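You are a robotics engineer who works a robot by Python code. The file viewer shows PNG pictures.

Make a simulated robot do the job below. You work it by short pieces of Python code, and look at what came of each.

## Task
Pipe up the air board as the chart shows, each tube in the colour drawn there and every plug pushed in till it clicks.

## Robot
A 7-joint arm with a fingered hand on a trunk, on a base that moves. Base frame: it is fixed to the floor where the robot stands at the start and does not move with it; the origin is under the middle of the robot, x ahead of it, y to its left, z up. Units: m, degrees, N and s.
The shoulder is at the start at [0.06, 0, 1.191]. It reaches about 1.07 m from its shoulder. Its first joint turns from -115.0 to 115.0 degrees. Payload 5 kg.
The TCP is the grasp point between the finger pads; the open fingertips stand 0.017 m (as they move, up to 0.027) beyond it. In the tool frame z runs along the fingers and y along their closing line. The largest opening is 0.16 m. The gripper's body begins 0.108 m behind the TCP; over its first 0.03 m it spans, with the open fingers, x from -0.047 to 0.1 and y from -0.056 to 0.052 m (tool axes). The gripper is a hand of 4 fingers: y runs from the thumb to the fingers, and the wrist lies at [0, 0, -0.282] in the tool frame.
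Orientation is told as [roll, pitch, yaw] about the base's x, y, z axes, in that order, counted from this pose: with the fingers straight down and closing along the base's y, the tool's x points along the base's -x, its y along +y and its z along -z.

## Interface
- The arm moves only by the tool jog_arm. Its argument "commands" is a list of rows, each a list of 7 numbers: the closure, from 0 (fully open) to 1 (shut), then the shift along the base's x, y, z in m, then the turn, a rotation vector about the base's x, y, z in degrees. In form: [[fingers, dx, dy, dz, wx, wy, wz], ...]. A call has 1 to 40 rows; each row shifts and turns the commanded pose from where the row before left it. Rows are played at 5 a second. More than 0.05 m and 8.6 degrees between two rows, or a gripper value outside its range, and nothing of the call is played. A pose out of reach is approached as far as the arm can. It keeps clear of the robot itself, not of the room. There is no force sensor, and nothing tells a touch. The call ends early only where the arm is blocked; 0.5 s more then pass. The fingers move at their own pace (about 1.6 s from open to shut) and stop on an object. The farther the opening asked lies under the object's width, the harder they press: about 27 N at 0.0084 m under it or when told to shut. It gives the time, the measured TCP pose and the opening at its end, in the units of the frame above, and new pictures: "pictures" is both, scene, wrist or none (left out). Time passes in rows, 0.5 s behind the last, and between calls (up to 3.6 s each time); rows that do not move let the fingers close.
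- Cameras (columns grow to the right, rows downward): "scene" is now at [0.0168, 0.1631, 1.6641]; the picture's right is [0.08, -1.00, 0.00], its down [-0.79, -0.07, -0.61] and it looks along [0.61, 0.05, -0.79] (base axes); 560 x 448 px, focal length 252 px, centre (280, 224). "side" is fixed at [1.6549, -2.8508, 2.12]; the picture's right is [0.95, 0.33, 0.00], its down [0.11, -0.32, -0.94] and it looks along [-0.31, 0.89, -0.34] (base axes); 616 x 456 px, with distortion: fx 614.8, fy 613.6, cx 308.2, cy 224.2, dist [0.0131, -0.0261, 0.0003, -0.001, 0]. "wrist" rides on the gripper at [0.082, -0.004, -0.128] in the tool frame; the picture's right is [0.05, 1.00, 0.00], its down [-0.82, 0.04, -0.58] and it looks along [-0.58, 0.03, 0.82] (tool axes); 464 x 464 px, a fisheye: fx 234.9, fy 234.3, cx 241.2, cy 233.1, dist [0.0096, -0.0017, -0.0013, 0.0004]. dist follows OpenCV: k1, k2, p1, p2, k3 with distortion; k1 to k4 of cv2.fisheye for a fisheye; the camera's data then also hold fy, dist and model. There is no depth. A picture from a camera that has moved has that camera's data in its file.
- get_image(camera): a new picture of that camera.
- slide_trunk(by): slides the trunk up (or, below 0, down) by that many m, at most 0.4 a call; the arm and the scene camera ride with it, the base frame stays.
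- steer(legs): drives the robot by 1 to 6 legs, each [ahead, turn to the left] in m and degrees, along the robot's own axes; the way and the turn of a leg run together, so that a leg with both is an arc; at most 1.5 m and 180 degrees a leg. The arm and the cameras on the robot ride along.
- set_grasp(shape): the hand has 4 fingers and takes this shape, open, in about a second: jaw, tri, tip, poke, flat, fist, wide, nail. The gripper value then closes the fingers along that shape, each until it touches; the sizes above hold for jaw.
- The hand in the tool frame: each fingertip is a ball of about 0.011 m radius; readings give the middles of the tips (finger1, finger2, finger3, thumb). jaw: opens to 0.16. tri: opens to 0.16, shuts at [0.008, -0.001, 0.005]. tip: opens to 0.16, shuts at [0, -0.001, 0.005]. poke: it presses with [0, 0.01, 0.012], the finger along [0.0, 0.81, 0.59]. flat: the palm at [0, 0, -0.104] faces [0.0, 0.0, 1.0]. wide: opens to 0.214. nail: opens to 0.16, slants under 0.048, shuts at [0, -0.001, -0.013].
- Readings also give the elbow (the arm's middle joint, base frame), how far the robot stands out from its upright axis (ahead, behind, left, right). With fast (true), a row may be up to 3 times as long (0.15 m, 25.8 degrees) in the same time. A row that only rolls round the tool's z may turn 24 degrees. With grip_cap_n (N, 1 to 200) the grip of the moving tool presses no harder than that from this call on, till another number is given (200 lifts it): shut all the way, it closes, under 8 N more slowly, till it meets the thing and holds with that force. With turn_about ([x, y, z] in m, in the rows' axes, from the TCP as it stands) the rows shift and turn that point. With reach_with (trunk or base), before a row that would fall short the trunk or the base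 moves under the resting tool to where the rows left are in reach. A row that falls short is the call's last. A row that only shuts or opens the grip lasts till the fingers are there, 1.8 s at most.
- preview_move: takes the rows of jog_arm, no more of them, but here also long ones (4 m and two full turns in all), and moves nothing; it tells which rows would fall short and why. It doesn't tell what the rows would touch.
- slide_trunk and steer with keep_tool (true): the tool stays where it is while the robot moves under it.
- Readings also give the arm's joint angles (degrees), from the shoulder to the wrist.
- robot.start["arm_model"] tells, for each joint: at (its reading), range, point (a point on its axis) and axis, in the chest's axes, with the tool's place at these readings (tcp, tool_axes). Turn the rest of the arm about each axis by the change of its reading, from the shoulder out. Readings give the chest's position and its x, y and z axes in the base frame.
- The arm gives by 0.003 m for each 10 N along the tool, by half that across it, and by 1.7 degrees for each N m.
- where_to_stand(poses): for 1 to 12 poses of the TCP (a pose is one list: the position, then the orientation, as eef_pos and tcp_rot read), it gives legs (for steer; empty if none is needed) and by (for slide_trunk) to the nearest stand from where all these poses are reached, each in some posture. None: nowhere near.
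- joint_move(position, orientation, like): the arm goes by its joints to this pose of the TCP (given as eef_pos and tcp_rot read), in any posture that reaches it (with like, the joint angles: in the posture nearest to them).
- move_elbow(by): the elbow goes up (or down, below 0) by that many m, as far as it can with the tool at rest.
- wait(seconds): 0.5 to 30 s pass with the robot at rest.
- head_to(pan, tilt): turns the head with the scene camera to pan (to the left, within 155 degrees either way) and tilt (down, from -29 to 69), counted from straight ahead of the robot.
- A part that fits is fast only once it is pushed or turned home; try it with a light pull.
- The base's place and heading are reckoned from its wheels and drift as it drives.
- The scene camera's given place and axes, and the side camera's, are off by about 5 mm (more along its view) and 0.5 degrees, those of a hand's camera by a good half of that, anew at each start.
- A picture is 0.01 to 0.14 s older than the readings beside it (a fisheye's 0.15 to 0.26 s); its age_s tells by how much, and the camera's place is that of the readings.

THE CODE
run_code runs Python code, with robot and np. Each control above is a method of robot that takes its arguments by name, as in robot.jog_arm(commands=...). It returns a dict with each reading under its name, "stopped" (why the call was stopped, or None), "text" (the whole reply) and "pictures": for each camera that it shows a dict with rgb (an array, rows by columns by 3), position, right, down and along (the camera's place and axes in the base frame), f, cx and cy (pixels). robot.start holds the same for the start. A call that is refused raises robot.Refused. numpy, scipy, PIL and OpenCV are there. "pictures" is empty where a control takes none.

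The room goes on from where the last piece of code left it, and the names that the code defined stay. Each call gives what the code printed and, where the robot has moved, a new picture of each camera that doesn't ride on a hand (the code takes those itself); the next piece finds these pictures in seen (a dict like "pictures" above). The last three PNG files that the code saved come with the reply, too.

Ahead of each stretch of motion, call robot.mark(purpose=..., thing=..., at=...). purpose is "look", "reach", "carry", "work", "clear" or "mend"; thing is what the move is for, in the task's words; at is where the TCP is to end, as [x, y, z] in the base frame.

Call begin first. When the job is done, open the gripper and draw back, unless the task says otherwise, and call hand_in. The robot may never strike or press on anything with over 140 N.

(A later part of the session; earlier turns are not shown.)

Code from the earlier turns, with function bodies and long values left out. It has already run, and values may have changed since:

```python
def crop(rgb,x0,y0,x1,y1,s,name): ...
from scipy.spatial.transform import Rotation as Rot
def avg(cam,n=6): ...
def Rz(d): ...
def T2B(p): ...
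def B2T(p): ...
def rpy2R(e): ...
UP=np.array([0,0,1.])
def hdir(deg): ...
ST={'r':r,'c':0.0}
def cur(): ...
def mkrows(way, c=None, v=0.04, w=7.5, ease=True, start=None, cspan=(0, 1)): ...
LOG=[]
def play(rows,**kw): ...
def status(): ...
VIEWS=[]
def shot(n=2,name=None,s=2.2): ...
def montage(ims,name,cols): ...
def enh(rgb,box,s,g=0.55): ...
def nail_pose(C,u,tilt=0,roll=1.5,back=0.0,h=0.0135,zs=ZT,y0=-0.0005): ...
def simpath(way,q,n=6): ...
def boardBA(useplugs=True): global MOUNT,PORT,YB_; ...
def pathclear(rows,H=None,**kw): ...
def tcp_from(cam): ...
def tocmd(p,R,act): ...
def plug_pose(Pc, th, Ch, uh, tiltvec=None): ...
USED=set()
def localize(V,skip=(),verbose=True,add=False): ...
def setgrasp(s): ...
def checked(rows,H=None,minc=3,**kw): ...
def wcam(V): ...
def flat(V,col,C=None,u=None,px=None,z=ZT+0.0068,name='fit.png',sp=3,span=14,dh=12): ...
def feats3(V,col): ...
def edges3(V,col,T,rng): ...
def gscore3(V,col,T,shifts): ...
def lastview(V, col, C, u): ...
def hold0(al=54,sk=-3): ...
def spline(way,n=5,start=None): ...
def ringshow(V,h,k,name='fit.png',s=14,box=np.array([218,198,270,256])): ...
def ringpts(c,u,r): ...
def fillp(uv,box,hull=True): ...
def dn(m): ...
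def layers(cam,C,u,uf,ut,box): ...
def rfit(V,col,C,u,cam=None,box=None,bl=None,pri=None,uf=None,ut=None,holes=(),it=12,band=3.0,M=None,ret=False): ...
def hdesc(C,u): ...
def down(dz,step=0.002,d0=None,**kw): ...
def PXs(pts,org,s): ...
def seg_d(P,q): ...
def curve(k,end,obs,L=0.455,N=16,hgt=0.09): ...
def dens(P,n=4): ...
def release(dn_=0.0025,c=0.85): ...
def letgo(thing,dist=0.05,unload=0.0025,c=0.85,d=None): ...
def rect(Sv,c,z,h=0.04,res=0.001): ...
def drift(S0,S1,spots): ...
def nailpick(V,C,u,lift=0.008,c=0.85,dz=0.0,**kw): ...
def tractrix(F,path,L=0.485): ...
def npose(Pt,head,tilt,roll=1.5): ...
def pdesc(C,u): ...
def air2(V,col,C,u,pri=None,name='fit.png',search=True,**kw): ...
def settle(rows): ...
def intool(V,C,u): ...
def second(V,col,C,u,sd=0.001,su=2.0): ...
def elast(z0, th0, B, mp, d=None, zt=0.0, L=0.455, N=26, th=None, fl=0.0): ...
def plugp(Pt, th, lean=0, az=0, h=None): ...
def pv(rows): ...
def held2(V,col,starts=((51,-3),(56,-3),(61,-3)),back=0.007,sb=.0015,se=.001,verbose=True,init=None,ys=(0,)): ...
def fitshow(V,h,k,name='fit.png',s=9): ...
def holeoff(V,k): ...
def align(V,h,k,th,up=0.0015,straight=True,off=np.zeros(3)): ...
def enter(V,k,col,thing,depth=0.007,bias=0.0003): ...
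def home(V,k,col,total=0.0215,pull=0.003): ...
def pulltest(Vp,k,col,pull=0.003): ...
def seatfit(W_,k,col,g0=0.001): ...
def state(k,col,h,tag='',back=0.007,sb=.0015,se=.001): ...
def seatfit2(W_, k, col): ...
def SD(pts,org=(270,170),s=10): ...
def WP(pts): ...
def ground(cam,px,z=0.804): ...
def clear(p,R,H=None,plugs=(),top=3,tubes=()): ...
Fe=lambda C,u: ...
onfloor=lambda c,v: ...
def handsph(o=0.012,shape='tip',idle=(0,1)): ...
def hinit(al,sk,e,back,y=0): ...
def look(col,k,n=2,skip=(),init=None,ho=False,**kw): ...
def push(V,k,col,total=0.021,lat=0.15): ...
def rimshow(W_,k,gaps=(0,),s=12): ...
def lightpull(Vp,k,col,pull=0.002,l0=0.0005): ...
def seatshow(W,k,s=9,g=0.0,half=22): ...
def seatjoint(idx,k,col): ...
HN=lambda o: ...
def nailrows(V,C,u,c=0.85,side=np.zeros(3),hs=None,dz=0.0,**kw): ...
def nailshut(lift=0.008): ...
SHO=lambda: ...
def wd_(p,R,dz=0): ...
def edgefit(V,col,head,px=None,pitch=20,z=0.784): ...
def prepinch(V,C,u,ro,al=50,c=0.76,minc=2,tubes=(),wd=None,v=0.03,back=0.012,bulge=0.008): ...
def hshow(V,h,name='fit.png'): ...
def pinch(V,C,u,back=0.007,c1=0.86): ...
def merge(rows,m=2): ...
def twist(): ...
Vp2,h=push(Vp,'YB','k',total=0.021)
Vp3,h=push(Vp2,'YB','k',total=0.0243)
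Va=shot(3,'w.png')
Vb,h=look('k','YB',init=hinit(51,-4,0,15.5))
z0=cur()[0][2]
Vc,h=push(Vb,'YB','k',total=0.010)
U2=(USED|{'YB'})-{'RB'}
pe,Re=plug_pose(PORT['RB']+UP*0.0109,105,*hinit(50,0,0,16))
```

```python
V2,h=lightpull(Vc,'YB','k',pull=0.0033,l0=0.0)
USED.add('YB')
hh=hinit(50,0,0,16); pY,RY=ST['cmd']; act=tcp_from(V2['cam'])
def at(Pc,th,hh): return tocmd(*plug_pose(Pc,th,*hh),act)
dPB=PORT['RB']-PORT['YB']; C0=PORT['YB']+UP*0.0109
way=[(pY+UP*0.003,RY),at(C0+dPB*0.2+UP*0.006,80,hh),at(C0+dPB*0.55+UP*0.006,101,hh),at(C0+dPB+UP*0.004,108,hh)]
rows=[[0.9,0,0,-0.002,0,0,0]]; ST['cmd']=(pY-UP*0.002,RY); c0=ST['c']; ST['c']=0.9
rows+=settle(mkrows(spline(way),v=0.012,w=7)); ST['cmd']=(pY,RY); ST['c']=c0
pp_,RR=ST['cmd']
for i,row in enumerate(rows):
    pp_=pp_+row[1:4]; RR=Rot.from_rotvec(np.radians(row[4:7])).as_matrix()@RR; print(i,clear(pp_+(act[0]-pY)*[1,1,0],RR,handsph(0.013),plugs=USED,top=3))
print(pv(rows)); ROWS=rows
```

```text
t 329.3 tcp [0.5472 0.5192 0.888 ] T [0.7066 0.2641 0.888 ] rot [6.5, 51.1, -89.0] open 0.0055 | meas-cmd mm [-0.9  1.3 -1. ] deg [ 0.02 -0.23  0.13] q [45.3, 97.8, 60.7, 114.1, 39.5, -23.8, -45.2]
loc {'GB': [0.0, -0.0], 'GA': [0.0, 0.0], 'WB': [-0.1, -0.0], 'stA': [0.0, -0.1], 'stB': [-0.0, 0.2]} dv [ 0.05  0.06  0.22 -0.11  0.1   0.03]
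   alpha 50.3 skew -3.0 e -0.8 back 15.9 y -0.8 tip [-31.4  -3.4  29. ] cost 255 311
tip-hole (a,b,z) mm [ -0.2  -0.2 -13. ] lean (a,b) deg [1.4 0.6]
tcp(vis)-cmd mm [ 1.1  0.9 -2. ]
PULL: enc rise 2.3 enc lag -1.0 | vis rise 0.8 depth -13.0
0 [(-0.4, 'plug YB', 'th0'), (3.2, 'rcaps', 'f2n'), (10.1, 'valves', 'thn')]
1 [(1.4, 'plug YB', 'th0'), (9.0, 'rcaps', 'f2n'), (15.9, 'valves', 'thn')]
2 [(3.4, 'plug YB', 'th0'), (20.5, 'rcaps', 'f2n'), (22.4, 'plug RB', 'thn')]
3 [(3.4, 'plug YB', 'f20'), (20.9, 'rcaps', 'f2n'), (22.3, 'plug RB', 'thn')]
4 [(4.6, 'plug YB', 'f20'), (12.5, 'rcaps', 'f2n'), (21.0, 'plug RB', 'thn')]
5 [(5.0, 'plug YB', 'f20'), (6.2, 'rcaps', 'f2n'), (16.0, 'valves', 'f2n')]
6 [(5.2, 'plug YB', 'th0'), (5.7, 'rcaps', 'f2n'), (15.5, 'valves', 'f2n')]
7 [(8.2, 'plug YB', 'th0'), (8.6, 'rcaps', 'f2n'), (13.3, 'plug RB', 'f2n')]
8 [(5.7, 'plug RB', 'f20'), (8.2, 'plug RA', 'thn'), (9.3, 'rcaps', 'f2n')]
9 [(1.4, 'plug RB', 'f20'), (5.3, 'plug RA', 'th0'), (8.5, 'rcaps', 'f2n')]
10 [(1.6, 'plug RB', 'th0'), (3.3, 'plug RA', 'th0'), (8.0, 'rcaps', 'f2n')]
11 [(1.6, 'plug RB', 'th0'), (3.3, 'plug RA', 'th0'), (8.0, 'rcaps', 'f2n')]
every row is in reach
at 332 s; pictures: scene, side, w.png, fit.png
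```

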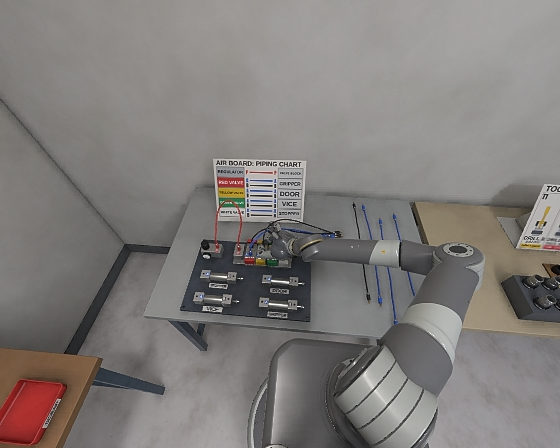

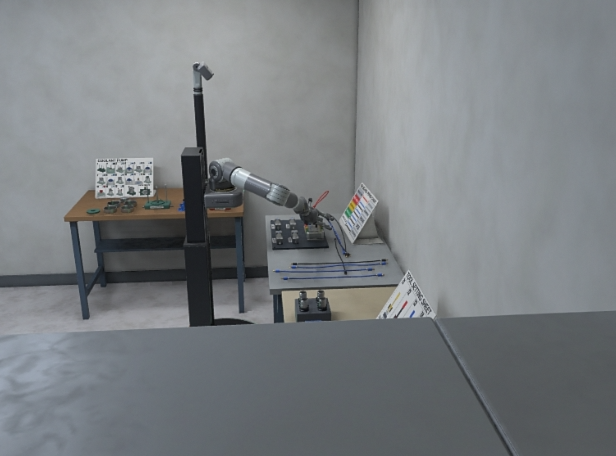

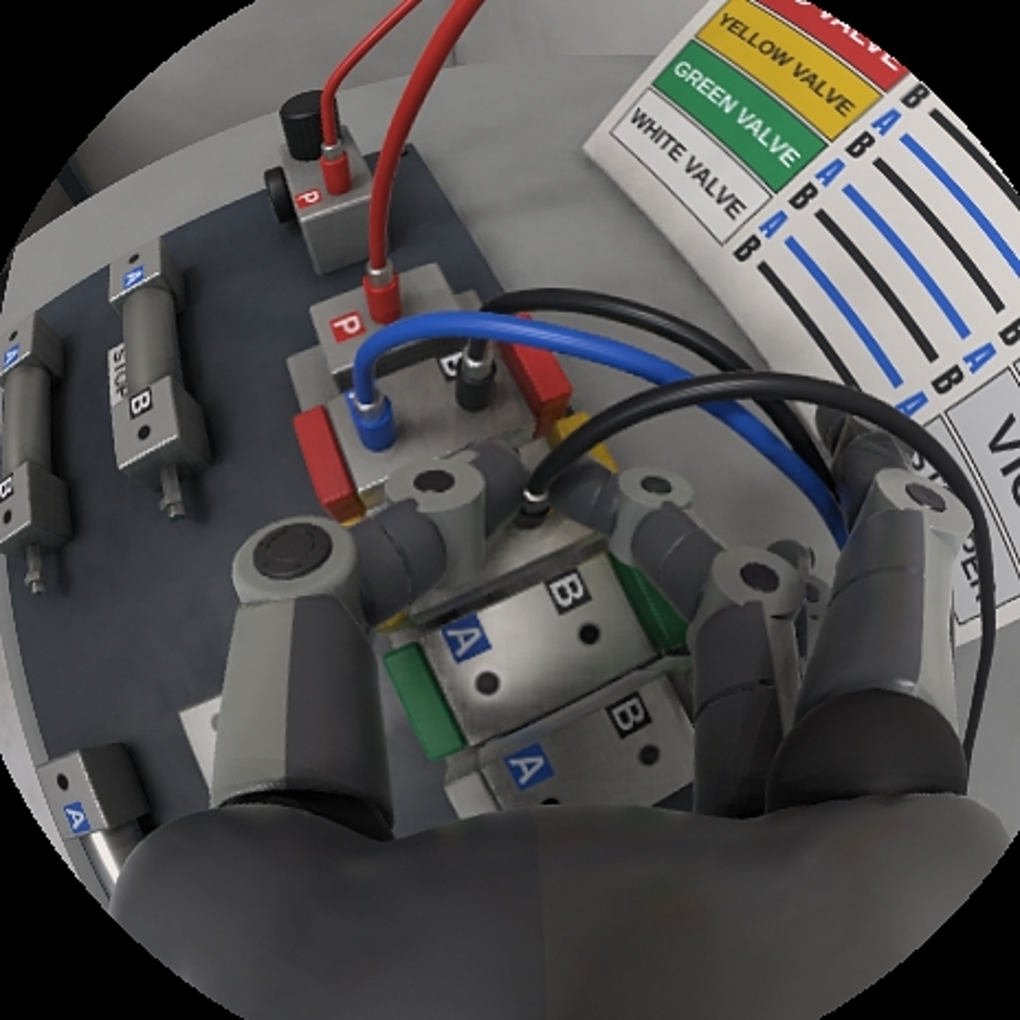

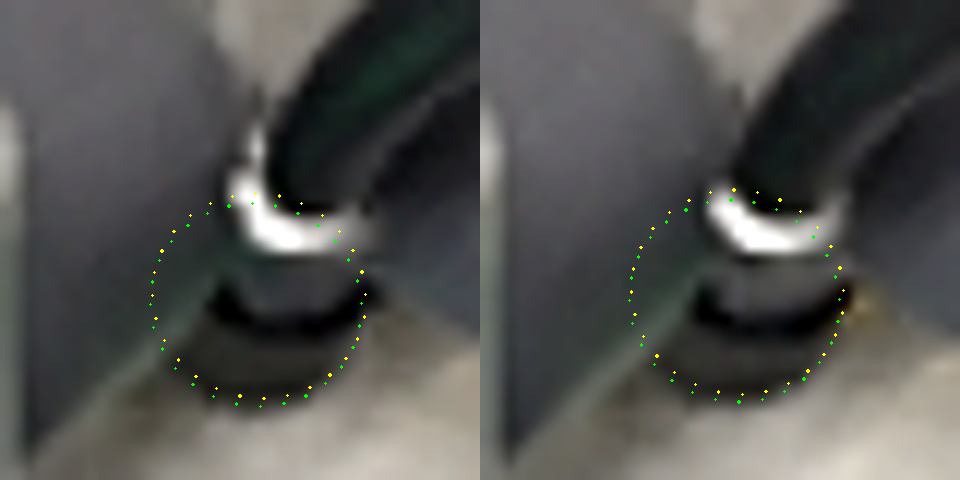

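```python
way=[(pY+UP*0.002,RY),at(C0+dPB*0.2+UP*0.007,80,hh),at(C0+dPB*0.55+UP*0.007,101,hh),at(C0+dPB+UP*0.004,108,hh)]
ST['c']=0.895; rows=[[0.895,0,0,0,0,0,0]]+settle(mkrows(way,v=0.012,w=7)); ST['c']=1
print(pathclear(rows[2:],H=handsph(0.013),plugs=USED),pv(rows))
robot.mark(purpose='mend',thing='black tube plug in red valve B, pressed fully home',at=[float(x) for x in way[-1][0]])
play(rows); status(); ROWS=rows
Va=shot(3,'w.png'); localize(Va,skip=('RB',)); fa=seatfit2(Va,'RB','k'); seatfit2(Va,'YB','k'); seatfit2(Va,'RA','b')
intool(Va,PORT['RB']+UP*0.01085,-UP)
montage([seatshow(Va,k,s=11) for k in ('RB','YB','RA')],'seat.png',3)
```

```text
((0.5, 'plug RB', 'f20'), 6) every row is in reach
t 339.8 tcp [0.5305 0.5628 0.8926] T [0.7082 0.3108 0.8926] rot [-0.2, 50.4, -49.6] open 0.0178 | meas-cmd mm [-0.8 -0.7 -0.1] deg [ 0.44  0.18 -0.3 ] q [7.3, 75.2, 27.8, 78.7, 16.2, 54.3, -53.0]
loc {'GB': [0.1, 0.0], 'stA': [0.1, -0.1], 'stB': [-0.2, 0.3], 'viA': [0.1, -0.1], 'viB': [-0.2, 0.2], 'doA': [0.1, -0.1], 'grA': [0.0, -0.2]} dv [-0.18  0.12 -0.68 -0.05 -0.01 -0.04]
RB gap 3.6 lean [ 1.2 -1.1] cost 649
YB gap -9.3 lean [1.7 3.3] cost 634
RA gap -1.2 lean [-0.3  2.1] cost 832
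in tool: alpha 50.5 skew 0.3 | e -0.9 back 19.8 y 0.8
at 340 s; pictures: scene, side, w.png, seat.png
```

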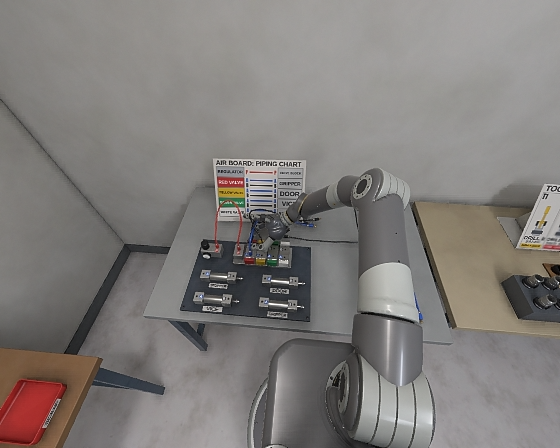

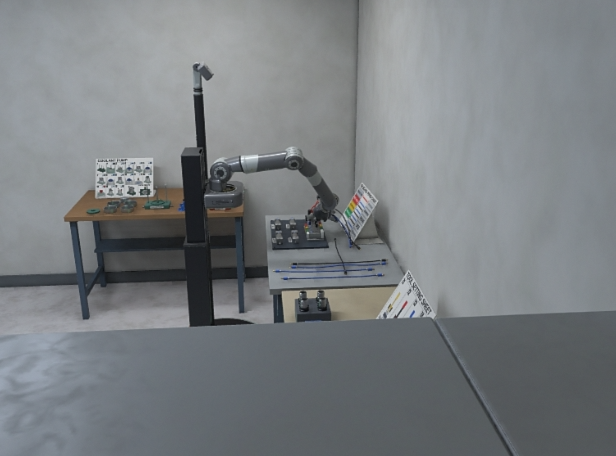

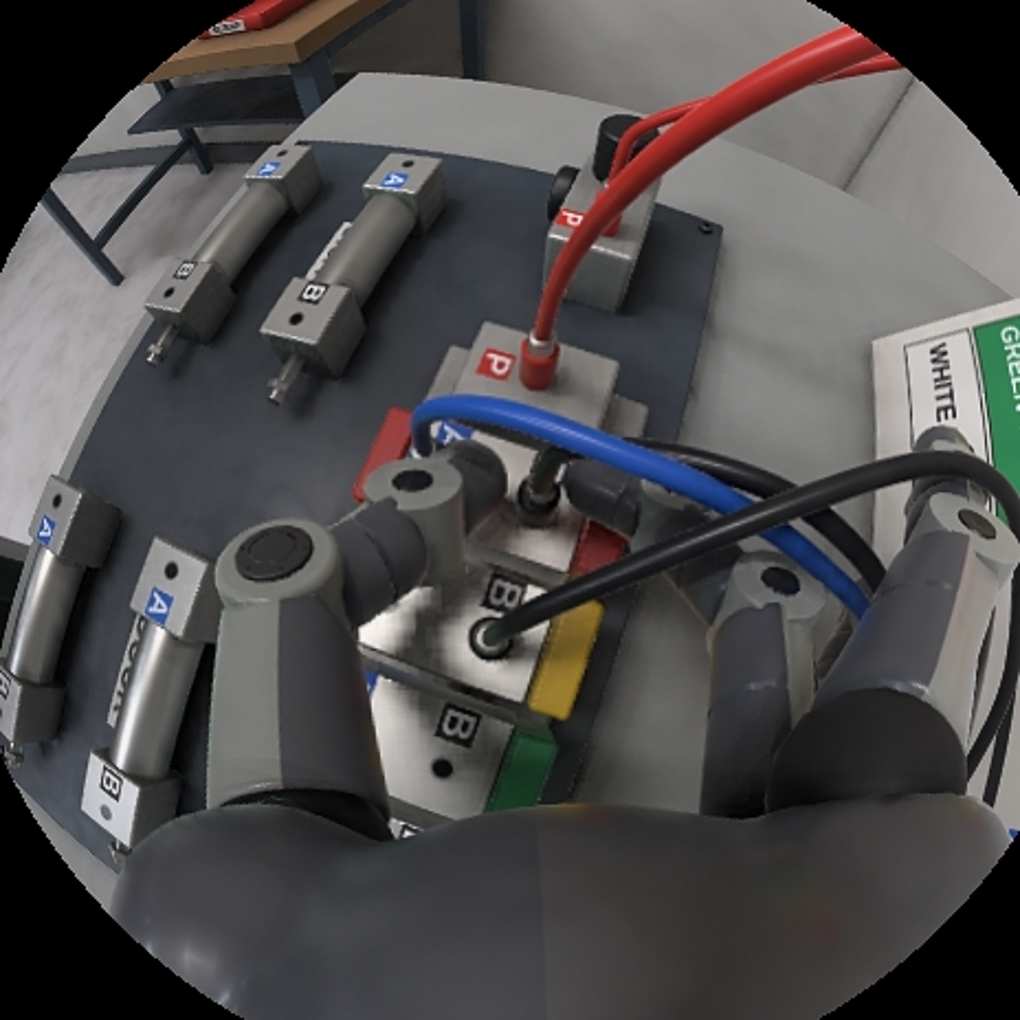

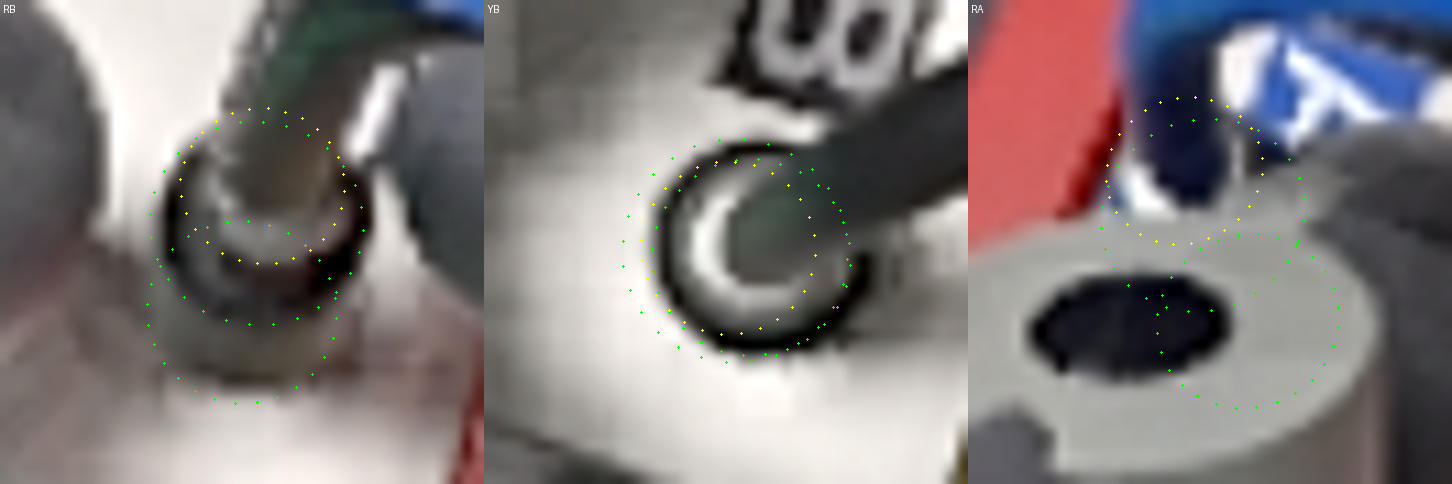

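```python
p_,R_=tcp_from(Va['cam']); pinch(Va,PORT['RB']+UP*0.01085+R_[:,1]*0.0003,-UP,back=0.0148,c1=0.9)
Vb=shot(3); localize(Vb,skip=('RB',)); z0=cur()[0][2]; print(twist(),B2T(tcp_from(Vb['cam'])[0]))
down(0.011,step=0.0028); Vc=shot(3,'w.png'); localize(Vc,skip=('RB',)); print(twist(),B2T(tcp_from(Vc['cam'])[0]),'enc sank',z0-cur()[0][2])
for W in (Vb,Vc): intool(W,PORT['RB']+UP*0.01085,-UP)
montage([seatshow(W,'RB',s=11) for W in (Va,Vb,Vc)],'seat.png',3)
```

```text
t 341.6 tcp [0.5322 0.5641 0.8873] T [0.7103 0.3113 0.8873] rot [-0.2, 50.4, -49.5] open 0.0095 | meas-cmd mm [-0.5  0.5 -0.5] deg [ 0.44  0.18 -0.2 ] q [7.0, 75.8, 27.6, 77.8, 16.0, 54.6, -53.1]
pad distance 29.0
loc {'GB': [0.1, 0.1], 'stA': [0.2, -0.1], 'stB': [-0.2, 0.5], 'viA': [-0.0, -0.0], 'viB': [-0.2, 0.2], 'doA': [0.0, -0.2], 'grA': [0.0, -0.3]} dv [ 0.27  0.09  0.35 -0.05  0.05  0.03]
[-0.25  0.45  0.01] [0.7116 0.3127 0.8869]
t 342.9 tcp [0.5313 0.565  0.8841] T [0.7098 0.3125 0.8841] rot [-0.3, 50.7, -49.4] open 0.01 | meas-cmd mm [-1.4  1.4  7.3] deg [ 0.62  0.43 -0.02] q [6.4, 76.9, 26.8, 76.6, 16.9, 55.3, -54.3]
loc {'GB': [0.2, 0.0], 'stA': [0.1, -0.0], 'stB': [-0.3, 0.3], 'viA': [0.1, -0.0], 'viB': [-0.2, 0.2], 'doA': [0.0, -0.2], 'grA': [0.0, -0.4]} dv [ 0.11  0.92 -0.23  0.01  0.02 -0.05]
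[-0.07  0.75 -0.05] [0.7116 0.3131 0.8838] enc sank 0.0031999999999999806
in tool: alpha 50.5 skew 0.2 | e -1.0 back 15.6 y -1.0
in tool: alpha 50.9 skew 0.2 | e -1.4 back 12.5 y -1.1
at 343 s; pictures: scene, side, w.png, seat.png
```

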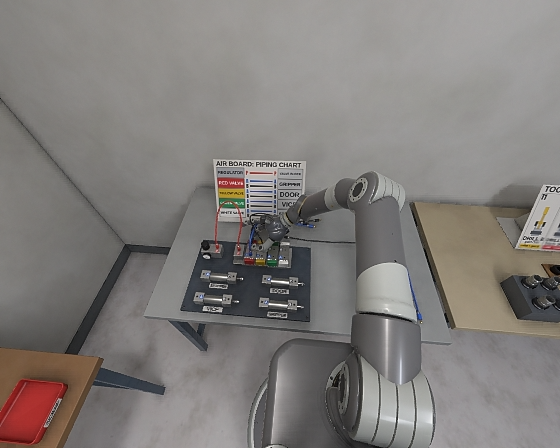

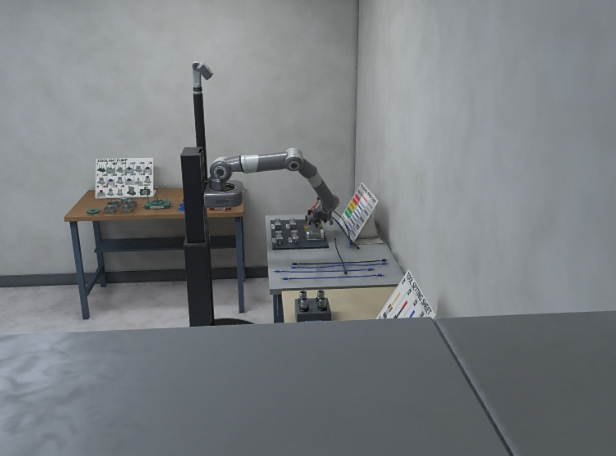

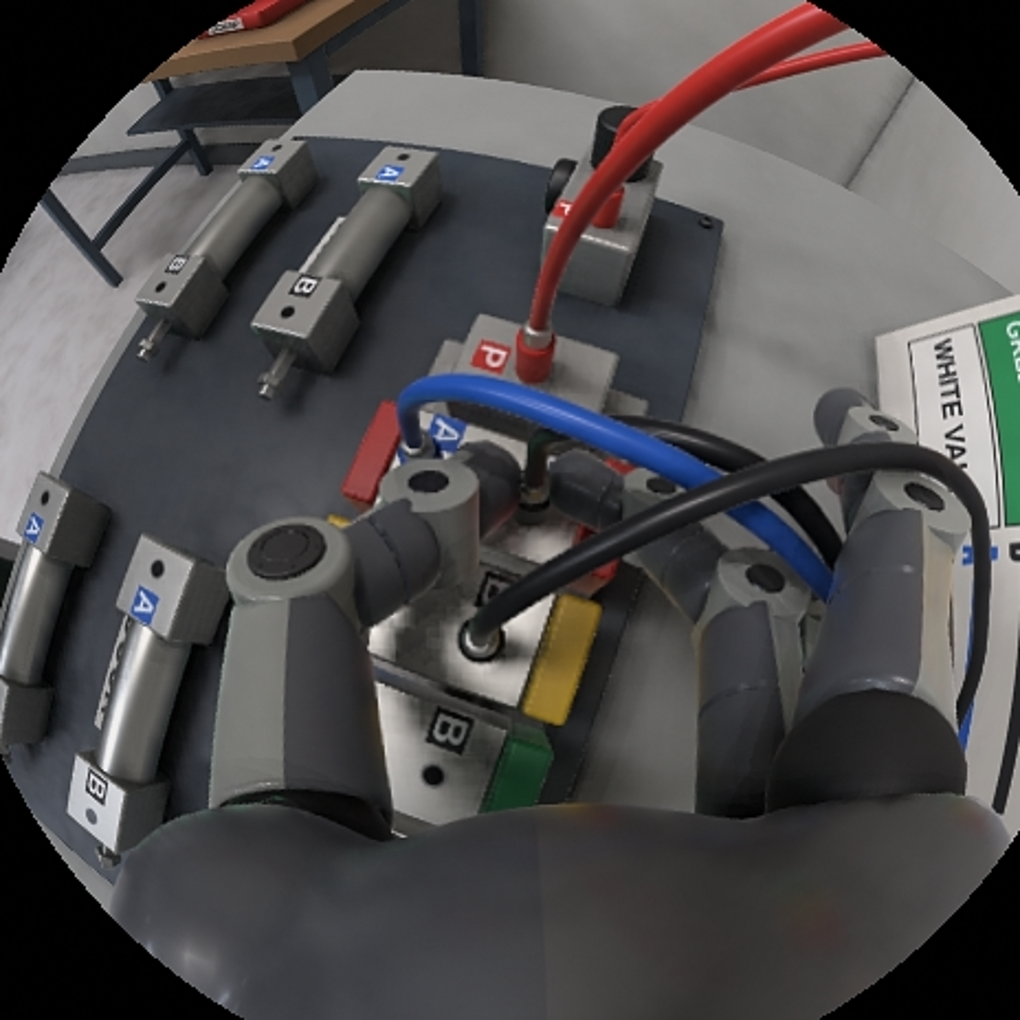

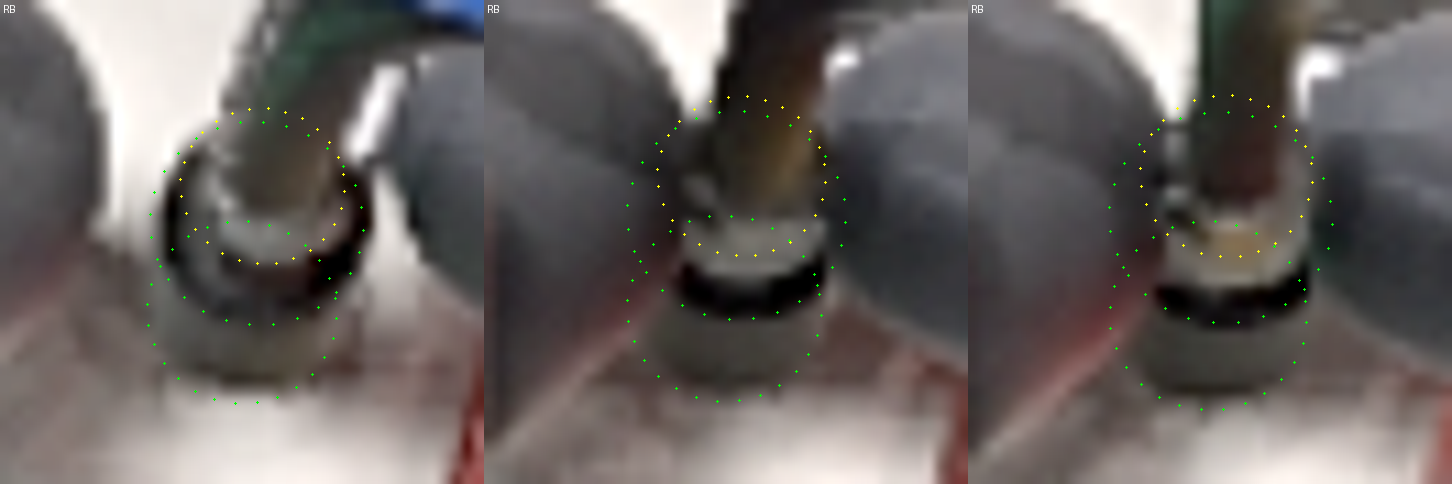

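```python
down(0.002,step=0.002); Vd=shot(3); localize(Vd,skip=('RB',)); print(twist(),B2T(tcp_from(Vd['cam'])[0]),clear(*tcp_from(Vd['cam']),handsph(0.005),plugs=USED-{'RB'}))
montage([enh(W['rgb'],np.array([222,206,262,246]),12,.55) for W in (Vb,Vc,Vd)],'cmp.png',3)
```

```text
t 343.3 tcp [0.5313 0.5649 0.8839] T [0.7098 0.3124 0.8839] rot [-0.1, 50.9, -49.5] open 0.01 | meas-cmd mm [-1.4  1.3  9.1] deg [ 0.86  0.46 -0.28] q [6.4, 77.0, 26.8, 76.5, 16.9, 55.3, -54.4]
loc {'GB': [0.2, 0.0], 'stA': [0.1, -0.0], 'stB': [-0.3, 0.3], 'viA': [0.1, 0.0], 'viB': [-0.2, 0.2], 'doA': [-0.0, -0.3], 'grA': [-0.0, -0.4]} dv [ 0.17  1.    0.02  0.07  0.04 -0.05]
[-0.35  0.95  0.01] [0.7115 0.313  0.8837] [(2.3, 'rcaps', 'f20'), (5.3, 'plug RA', 'th0'), (8.2, 'valves', 'f2n')]
at 343 s; pictures: scene, side, cmp.png
```

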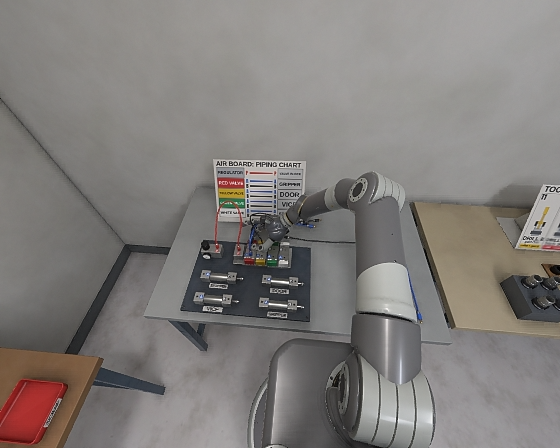

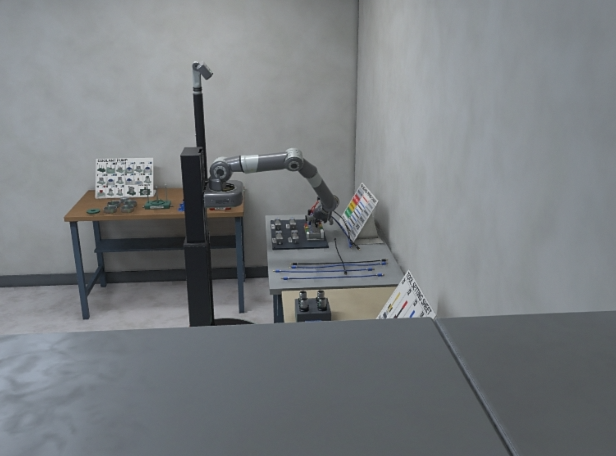

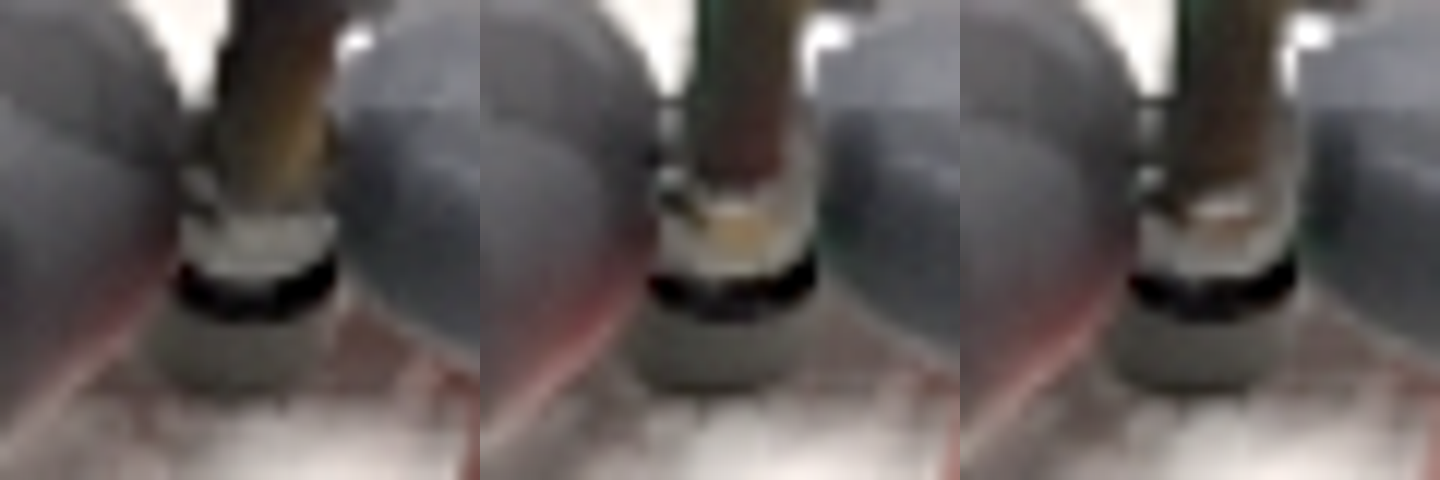

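```python
z0=cur()[0][2]; lag=z0-ST['cmd'][0][2]
play([[1,0,0,(lag+0.003)*f,0,0,0] for f in (.45,.35,.2)]); status(); Ve=shot(2); localize(Ve,skip=('RB',)); print('rise vis',(tcp_from(Ve['cam'])[0]-tcp_from(Vd['cam'])[0])[2],'enc',cur()[0][2]-z0)
Sc=avg('scene',2); crop(Sc['rgb'],220,180,360,280,8,'sc.png')
Sd=avg('side',2); crop(Sd['rgb'],280,180,390,280,10,'sd.png')
```

```text
t 344.4 tcp [0.5319 0.5635 0.8863] T [0.7098 0.3109 0.8863] rot [-0.1, 50.5, -49.4] open 0.0093 | meas-cmd mm [-0.8 -0.1 -0.6] deg [ 0.56  0.2  -0.18] q [6.5, 76.2, 26.8, 77.4, 17.0, 54.8, -54.0]
loc {'GB': [0.1, 0.1], 'stA': [0.1, -0.1], 'stB': [-0.3, 0.4], 'viA': [0.1, -0.1], 'viB': [-0.2, 0.2], 'doA': [0.0, -0.2], 'grA': [0.0, -0.2]} dv [-0.04 -0.28  0.54 -0.04  0.08 -0.03]
rise vis 0.002259781015067852 enc 0.0023999999999999577
at 344 s; pictures: scene, side, sc.png, sd.png
```

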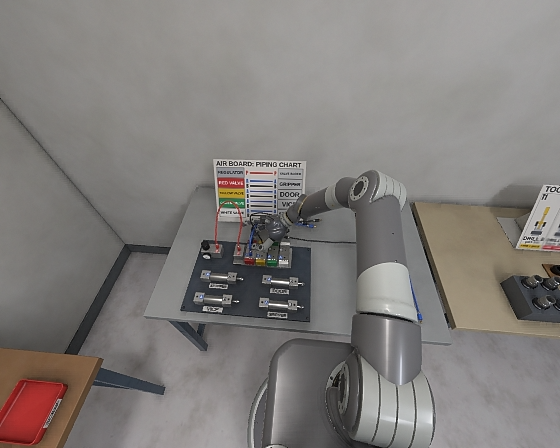

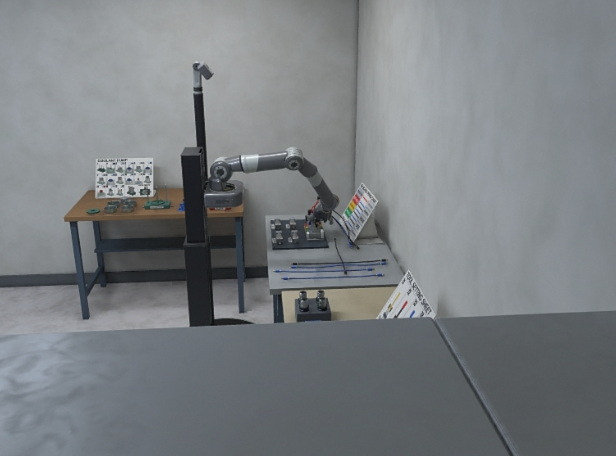

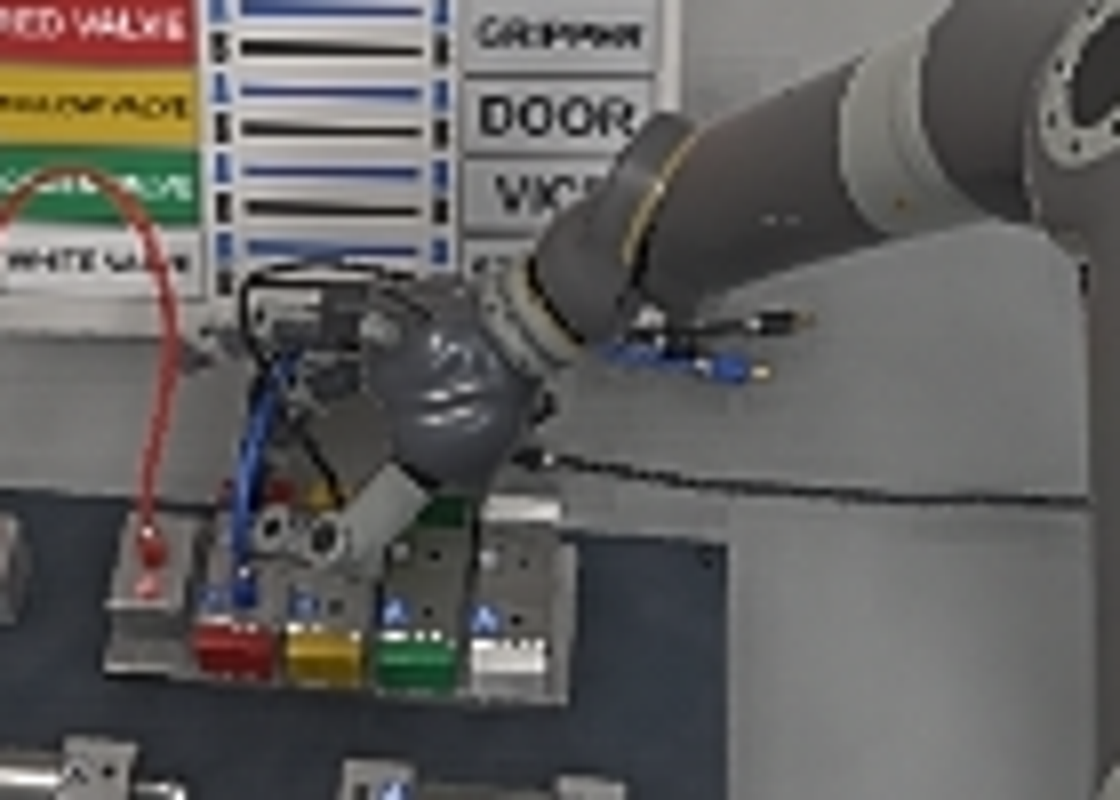

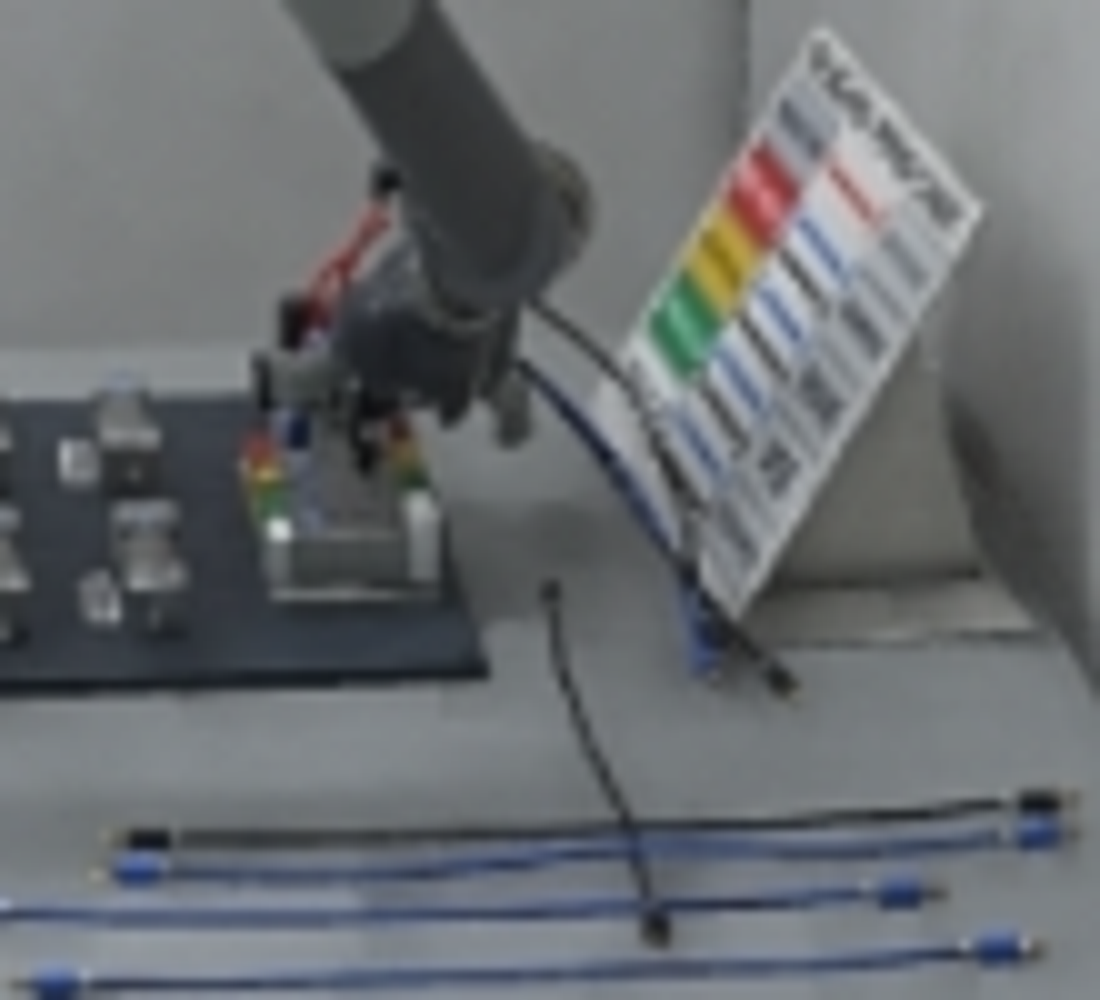

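```python
p,R=ST['cmd']
w2=[(p+UP*0.005,R),way[2],way[1],(pY+UP*0.007,RY)]
d=-RY[:,2]
w3=[(pY+UP*0.007+d*0.10,RY)]
ST['c']=0.895; rows=[[0.895,0,0,0,0,0,0]]+mkrows(w2,v=0.012,w=7); ST['c']=0.895; rows+=settle(mkrows(w3,c=0.85,v=0.03,start=w2[-1],cspan=(0,.3))); ST['c']=1
print(pathclear(rows[2:],H=handsph(0.013),plugs=USED),pv(rows),len(rows))
robot.mark(purpose='clear',thing='black tube plugs in red and yellow valve B',at=[float(x) for x in w3[-1][0]])
play(rows); status()
W_=shot(3,'w.png'); localize(W_)
for k,c_ in (('RB','k'),('YB','k'),('RA','b'),('P','r')): seatfit2(W_,k,c_)
montage([seatshow(W_,k,s=9,half=20) for k in ('RB','YB','RA','P')],'seat.png',4)
Sd=avg('side',2); crop(Sd['rgb'],280,180,390,280,10,'sd.png')
```

```text
((0.9, 'plug YB', 'f20'), 5) every row is in reach 16
t 348.4 tcp [0.5367 0.4404 0.9574] T [0.6661 0.1957 0.9574] rot [6.7, 51.1, -89.0] open 0.0236 | meas-cmd mm [-1.6 -0.1 -1.1] deg [ 0.02 -0.36 -0.03] q [57.6, 88.3, 62.0, 127.3, 46.3, -22.2, -50.0]
loc {'GB': [0.1, 0.1], 'GA': [0.0, 0.1], 'WB': [-0.1, -0.0], 'WA': [-0.0, -0.2], 'stA': [0.0, -0.1], 'stB': [-0.0, 0.2], 'viB': [0.0, 0.1], 'doB': [0.1, 0.0], 'grA': [-0.1, -0.4]} dv [ 0.7   0.99 -1.23 -0.02 -0.09 -0.03]
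RB gap -0.6 lean [1.6 0.9] cost 571
YB gap 0.3 lean [1.7 1.1] cost 451
RA gap 0.6 lean [1.5 0.3] cost 532
P gap 2.0 lean [ 0.7 -5.7] cost 1403
at 348 s; pictures: scene, side, w.png, seat.png, sd.png
```

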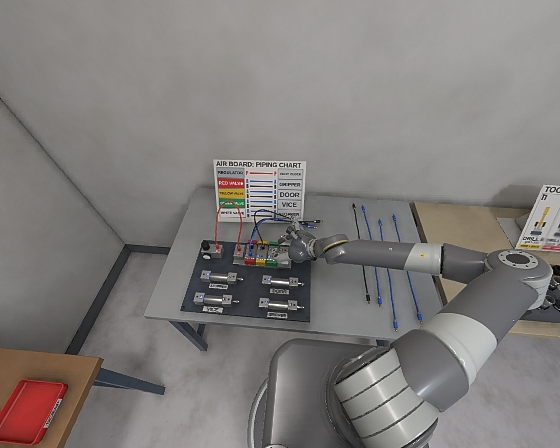

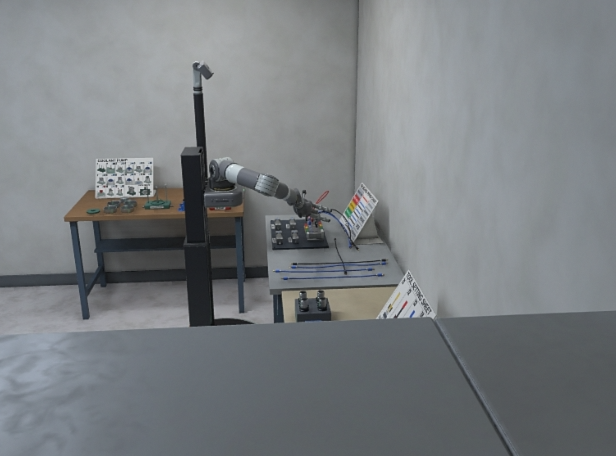

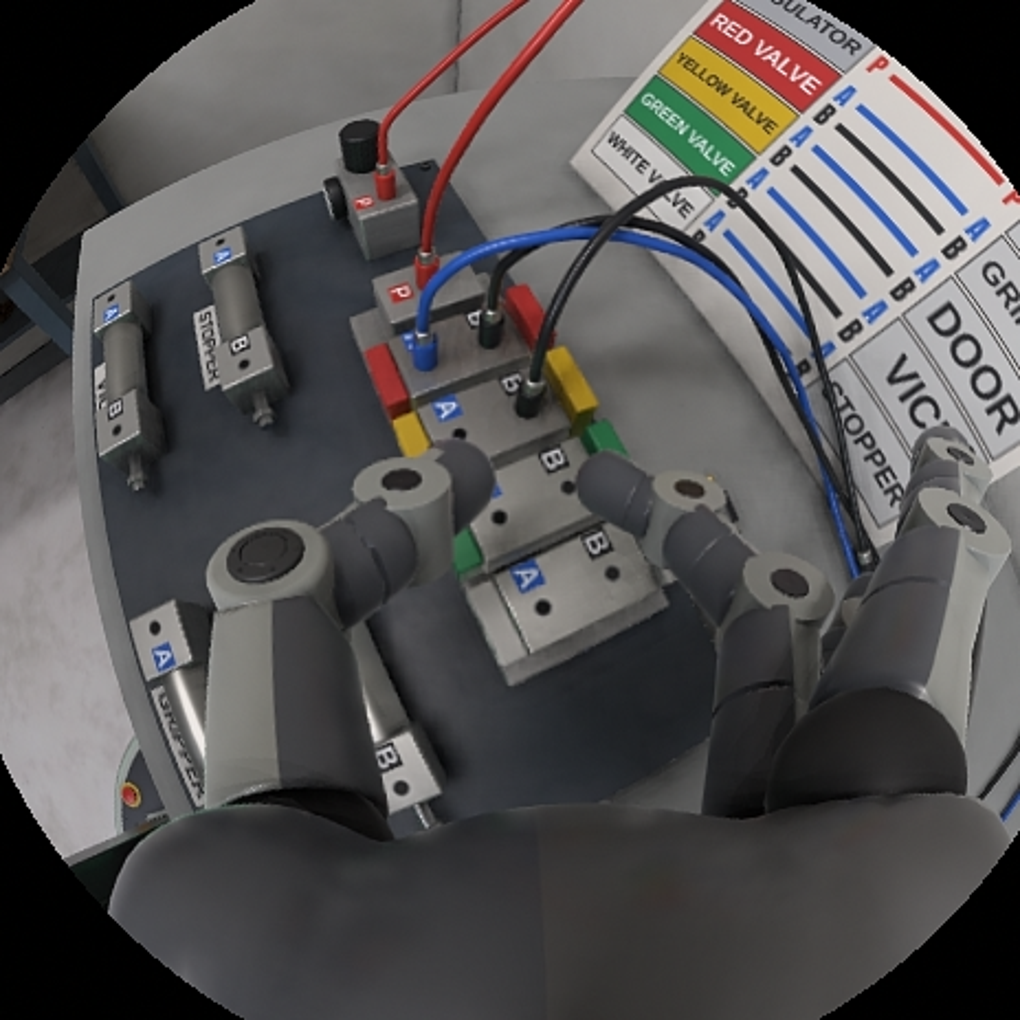

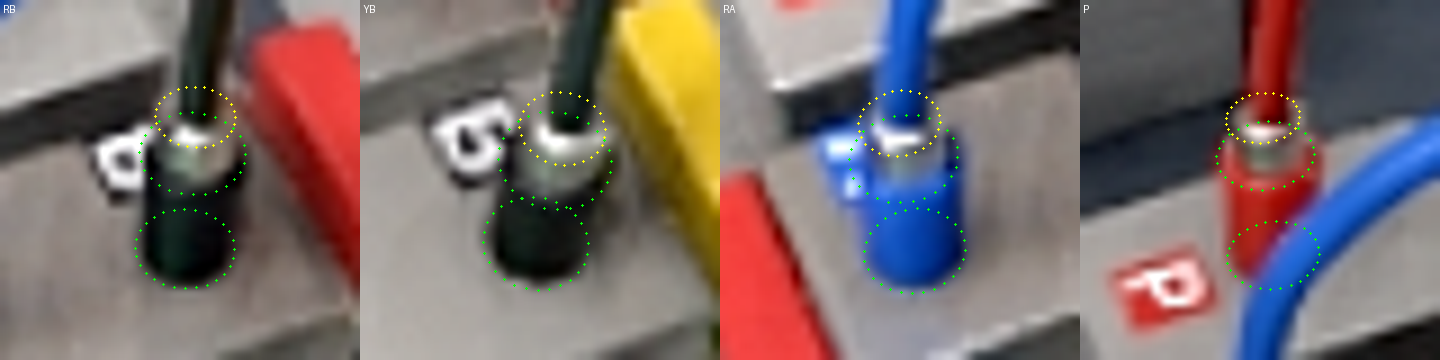

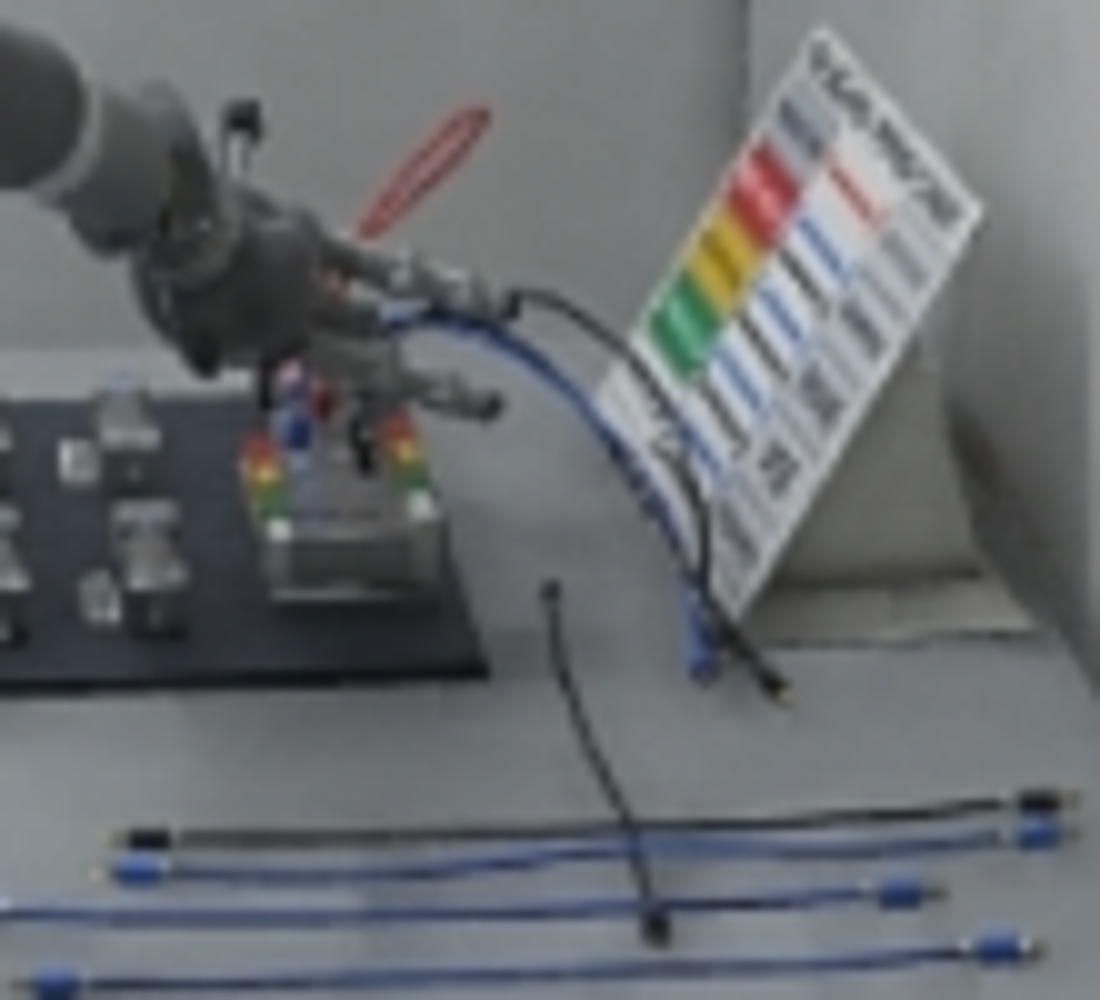

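```python
Ck=T2B([0.545,-0.222,0.8065]); uk=hdir(203)
pk,Rk=nail_pose(Ck,hdir(222))
way=spline([npose([0.61,0.03,0.945],250,-33,0),npose([0.56,-0.15,0.90],230,-10,0),(pk+UP*0.05,Rk)])
rows=settle(mkrows(way,v=0.045,w=7.5)); ok=checked(rows,plugs=USED)
if ok:
    robot.mark(purpose='reach',thing='blue tube plug (for yellow valve A)',at=[float(x) for x in pk])
    play(rows); status(); setgrasp('nail'); V=shot(3,'w.png')
    Ck,uk=flat(V,'b',Ck,uk); Ck3,uk3=flat(V,'k',T2B([0.553,-0.177,0.8065]),hdir(203),name='fit2.png')
```

```text
rows 13 clear ((28.8, 'table', 'thn'), 11) every row is in reach
t 351.4 tcp [0.5881 0.0076 0.8495] T [ 0.5443 -0.2228  0.8495] rot [1.7, 0.0, -137.8] open 0.0237 | meas-cmd mm [-0.9 -0.4 -0.7] deg [-0.15 -0.13  0.2 ] q [61.2, 59.7, 34.6, 121.1, 103.3, -35.1, -58.0]
flat: T [ 0.5434 -0.2211  0.8065] head 201.0 pitch -0.5 score 53 rms 0.44 n 88
flat: T [ 0.5521 -0.1768  0.8066] head 204.5 pitch -1.0 score 56 rms 0.53 n 86
at 352 s; pictures: scene, side, w.png, fit.png, fit2.png
```

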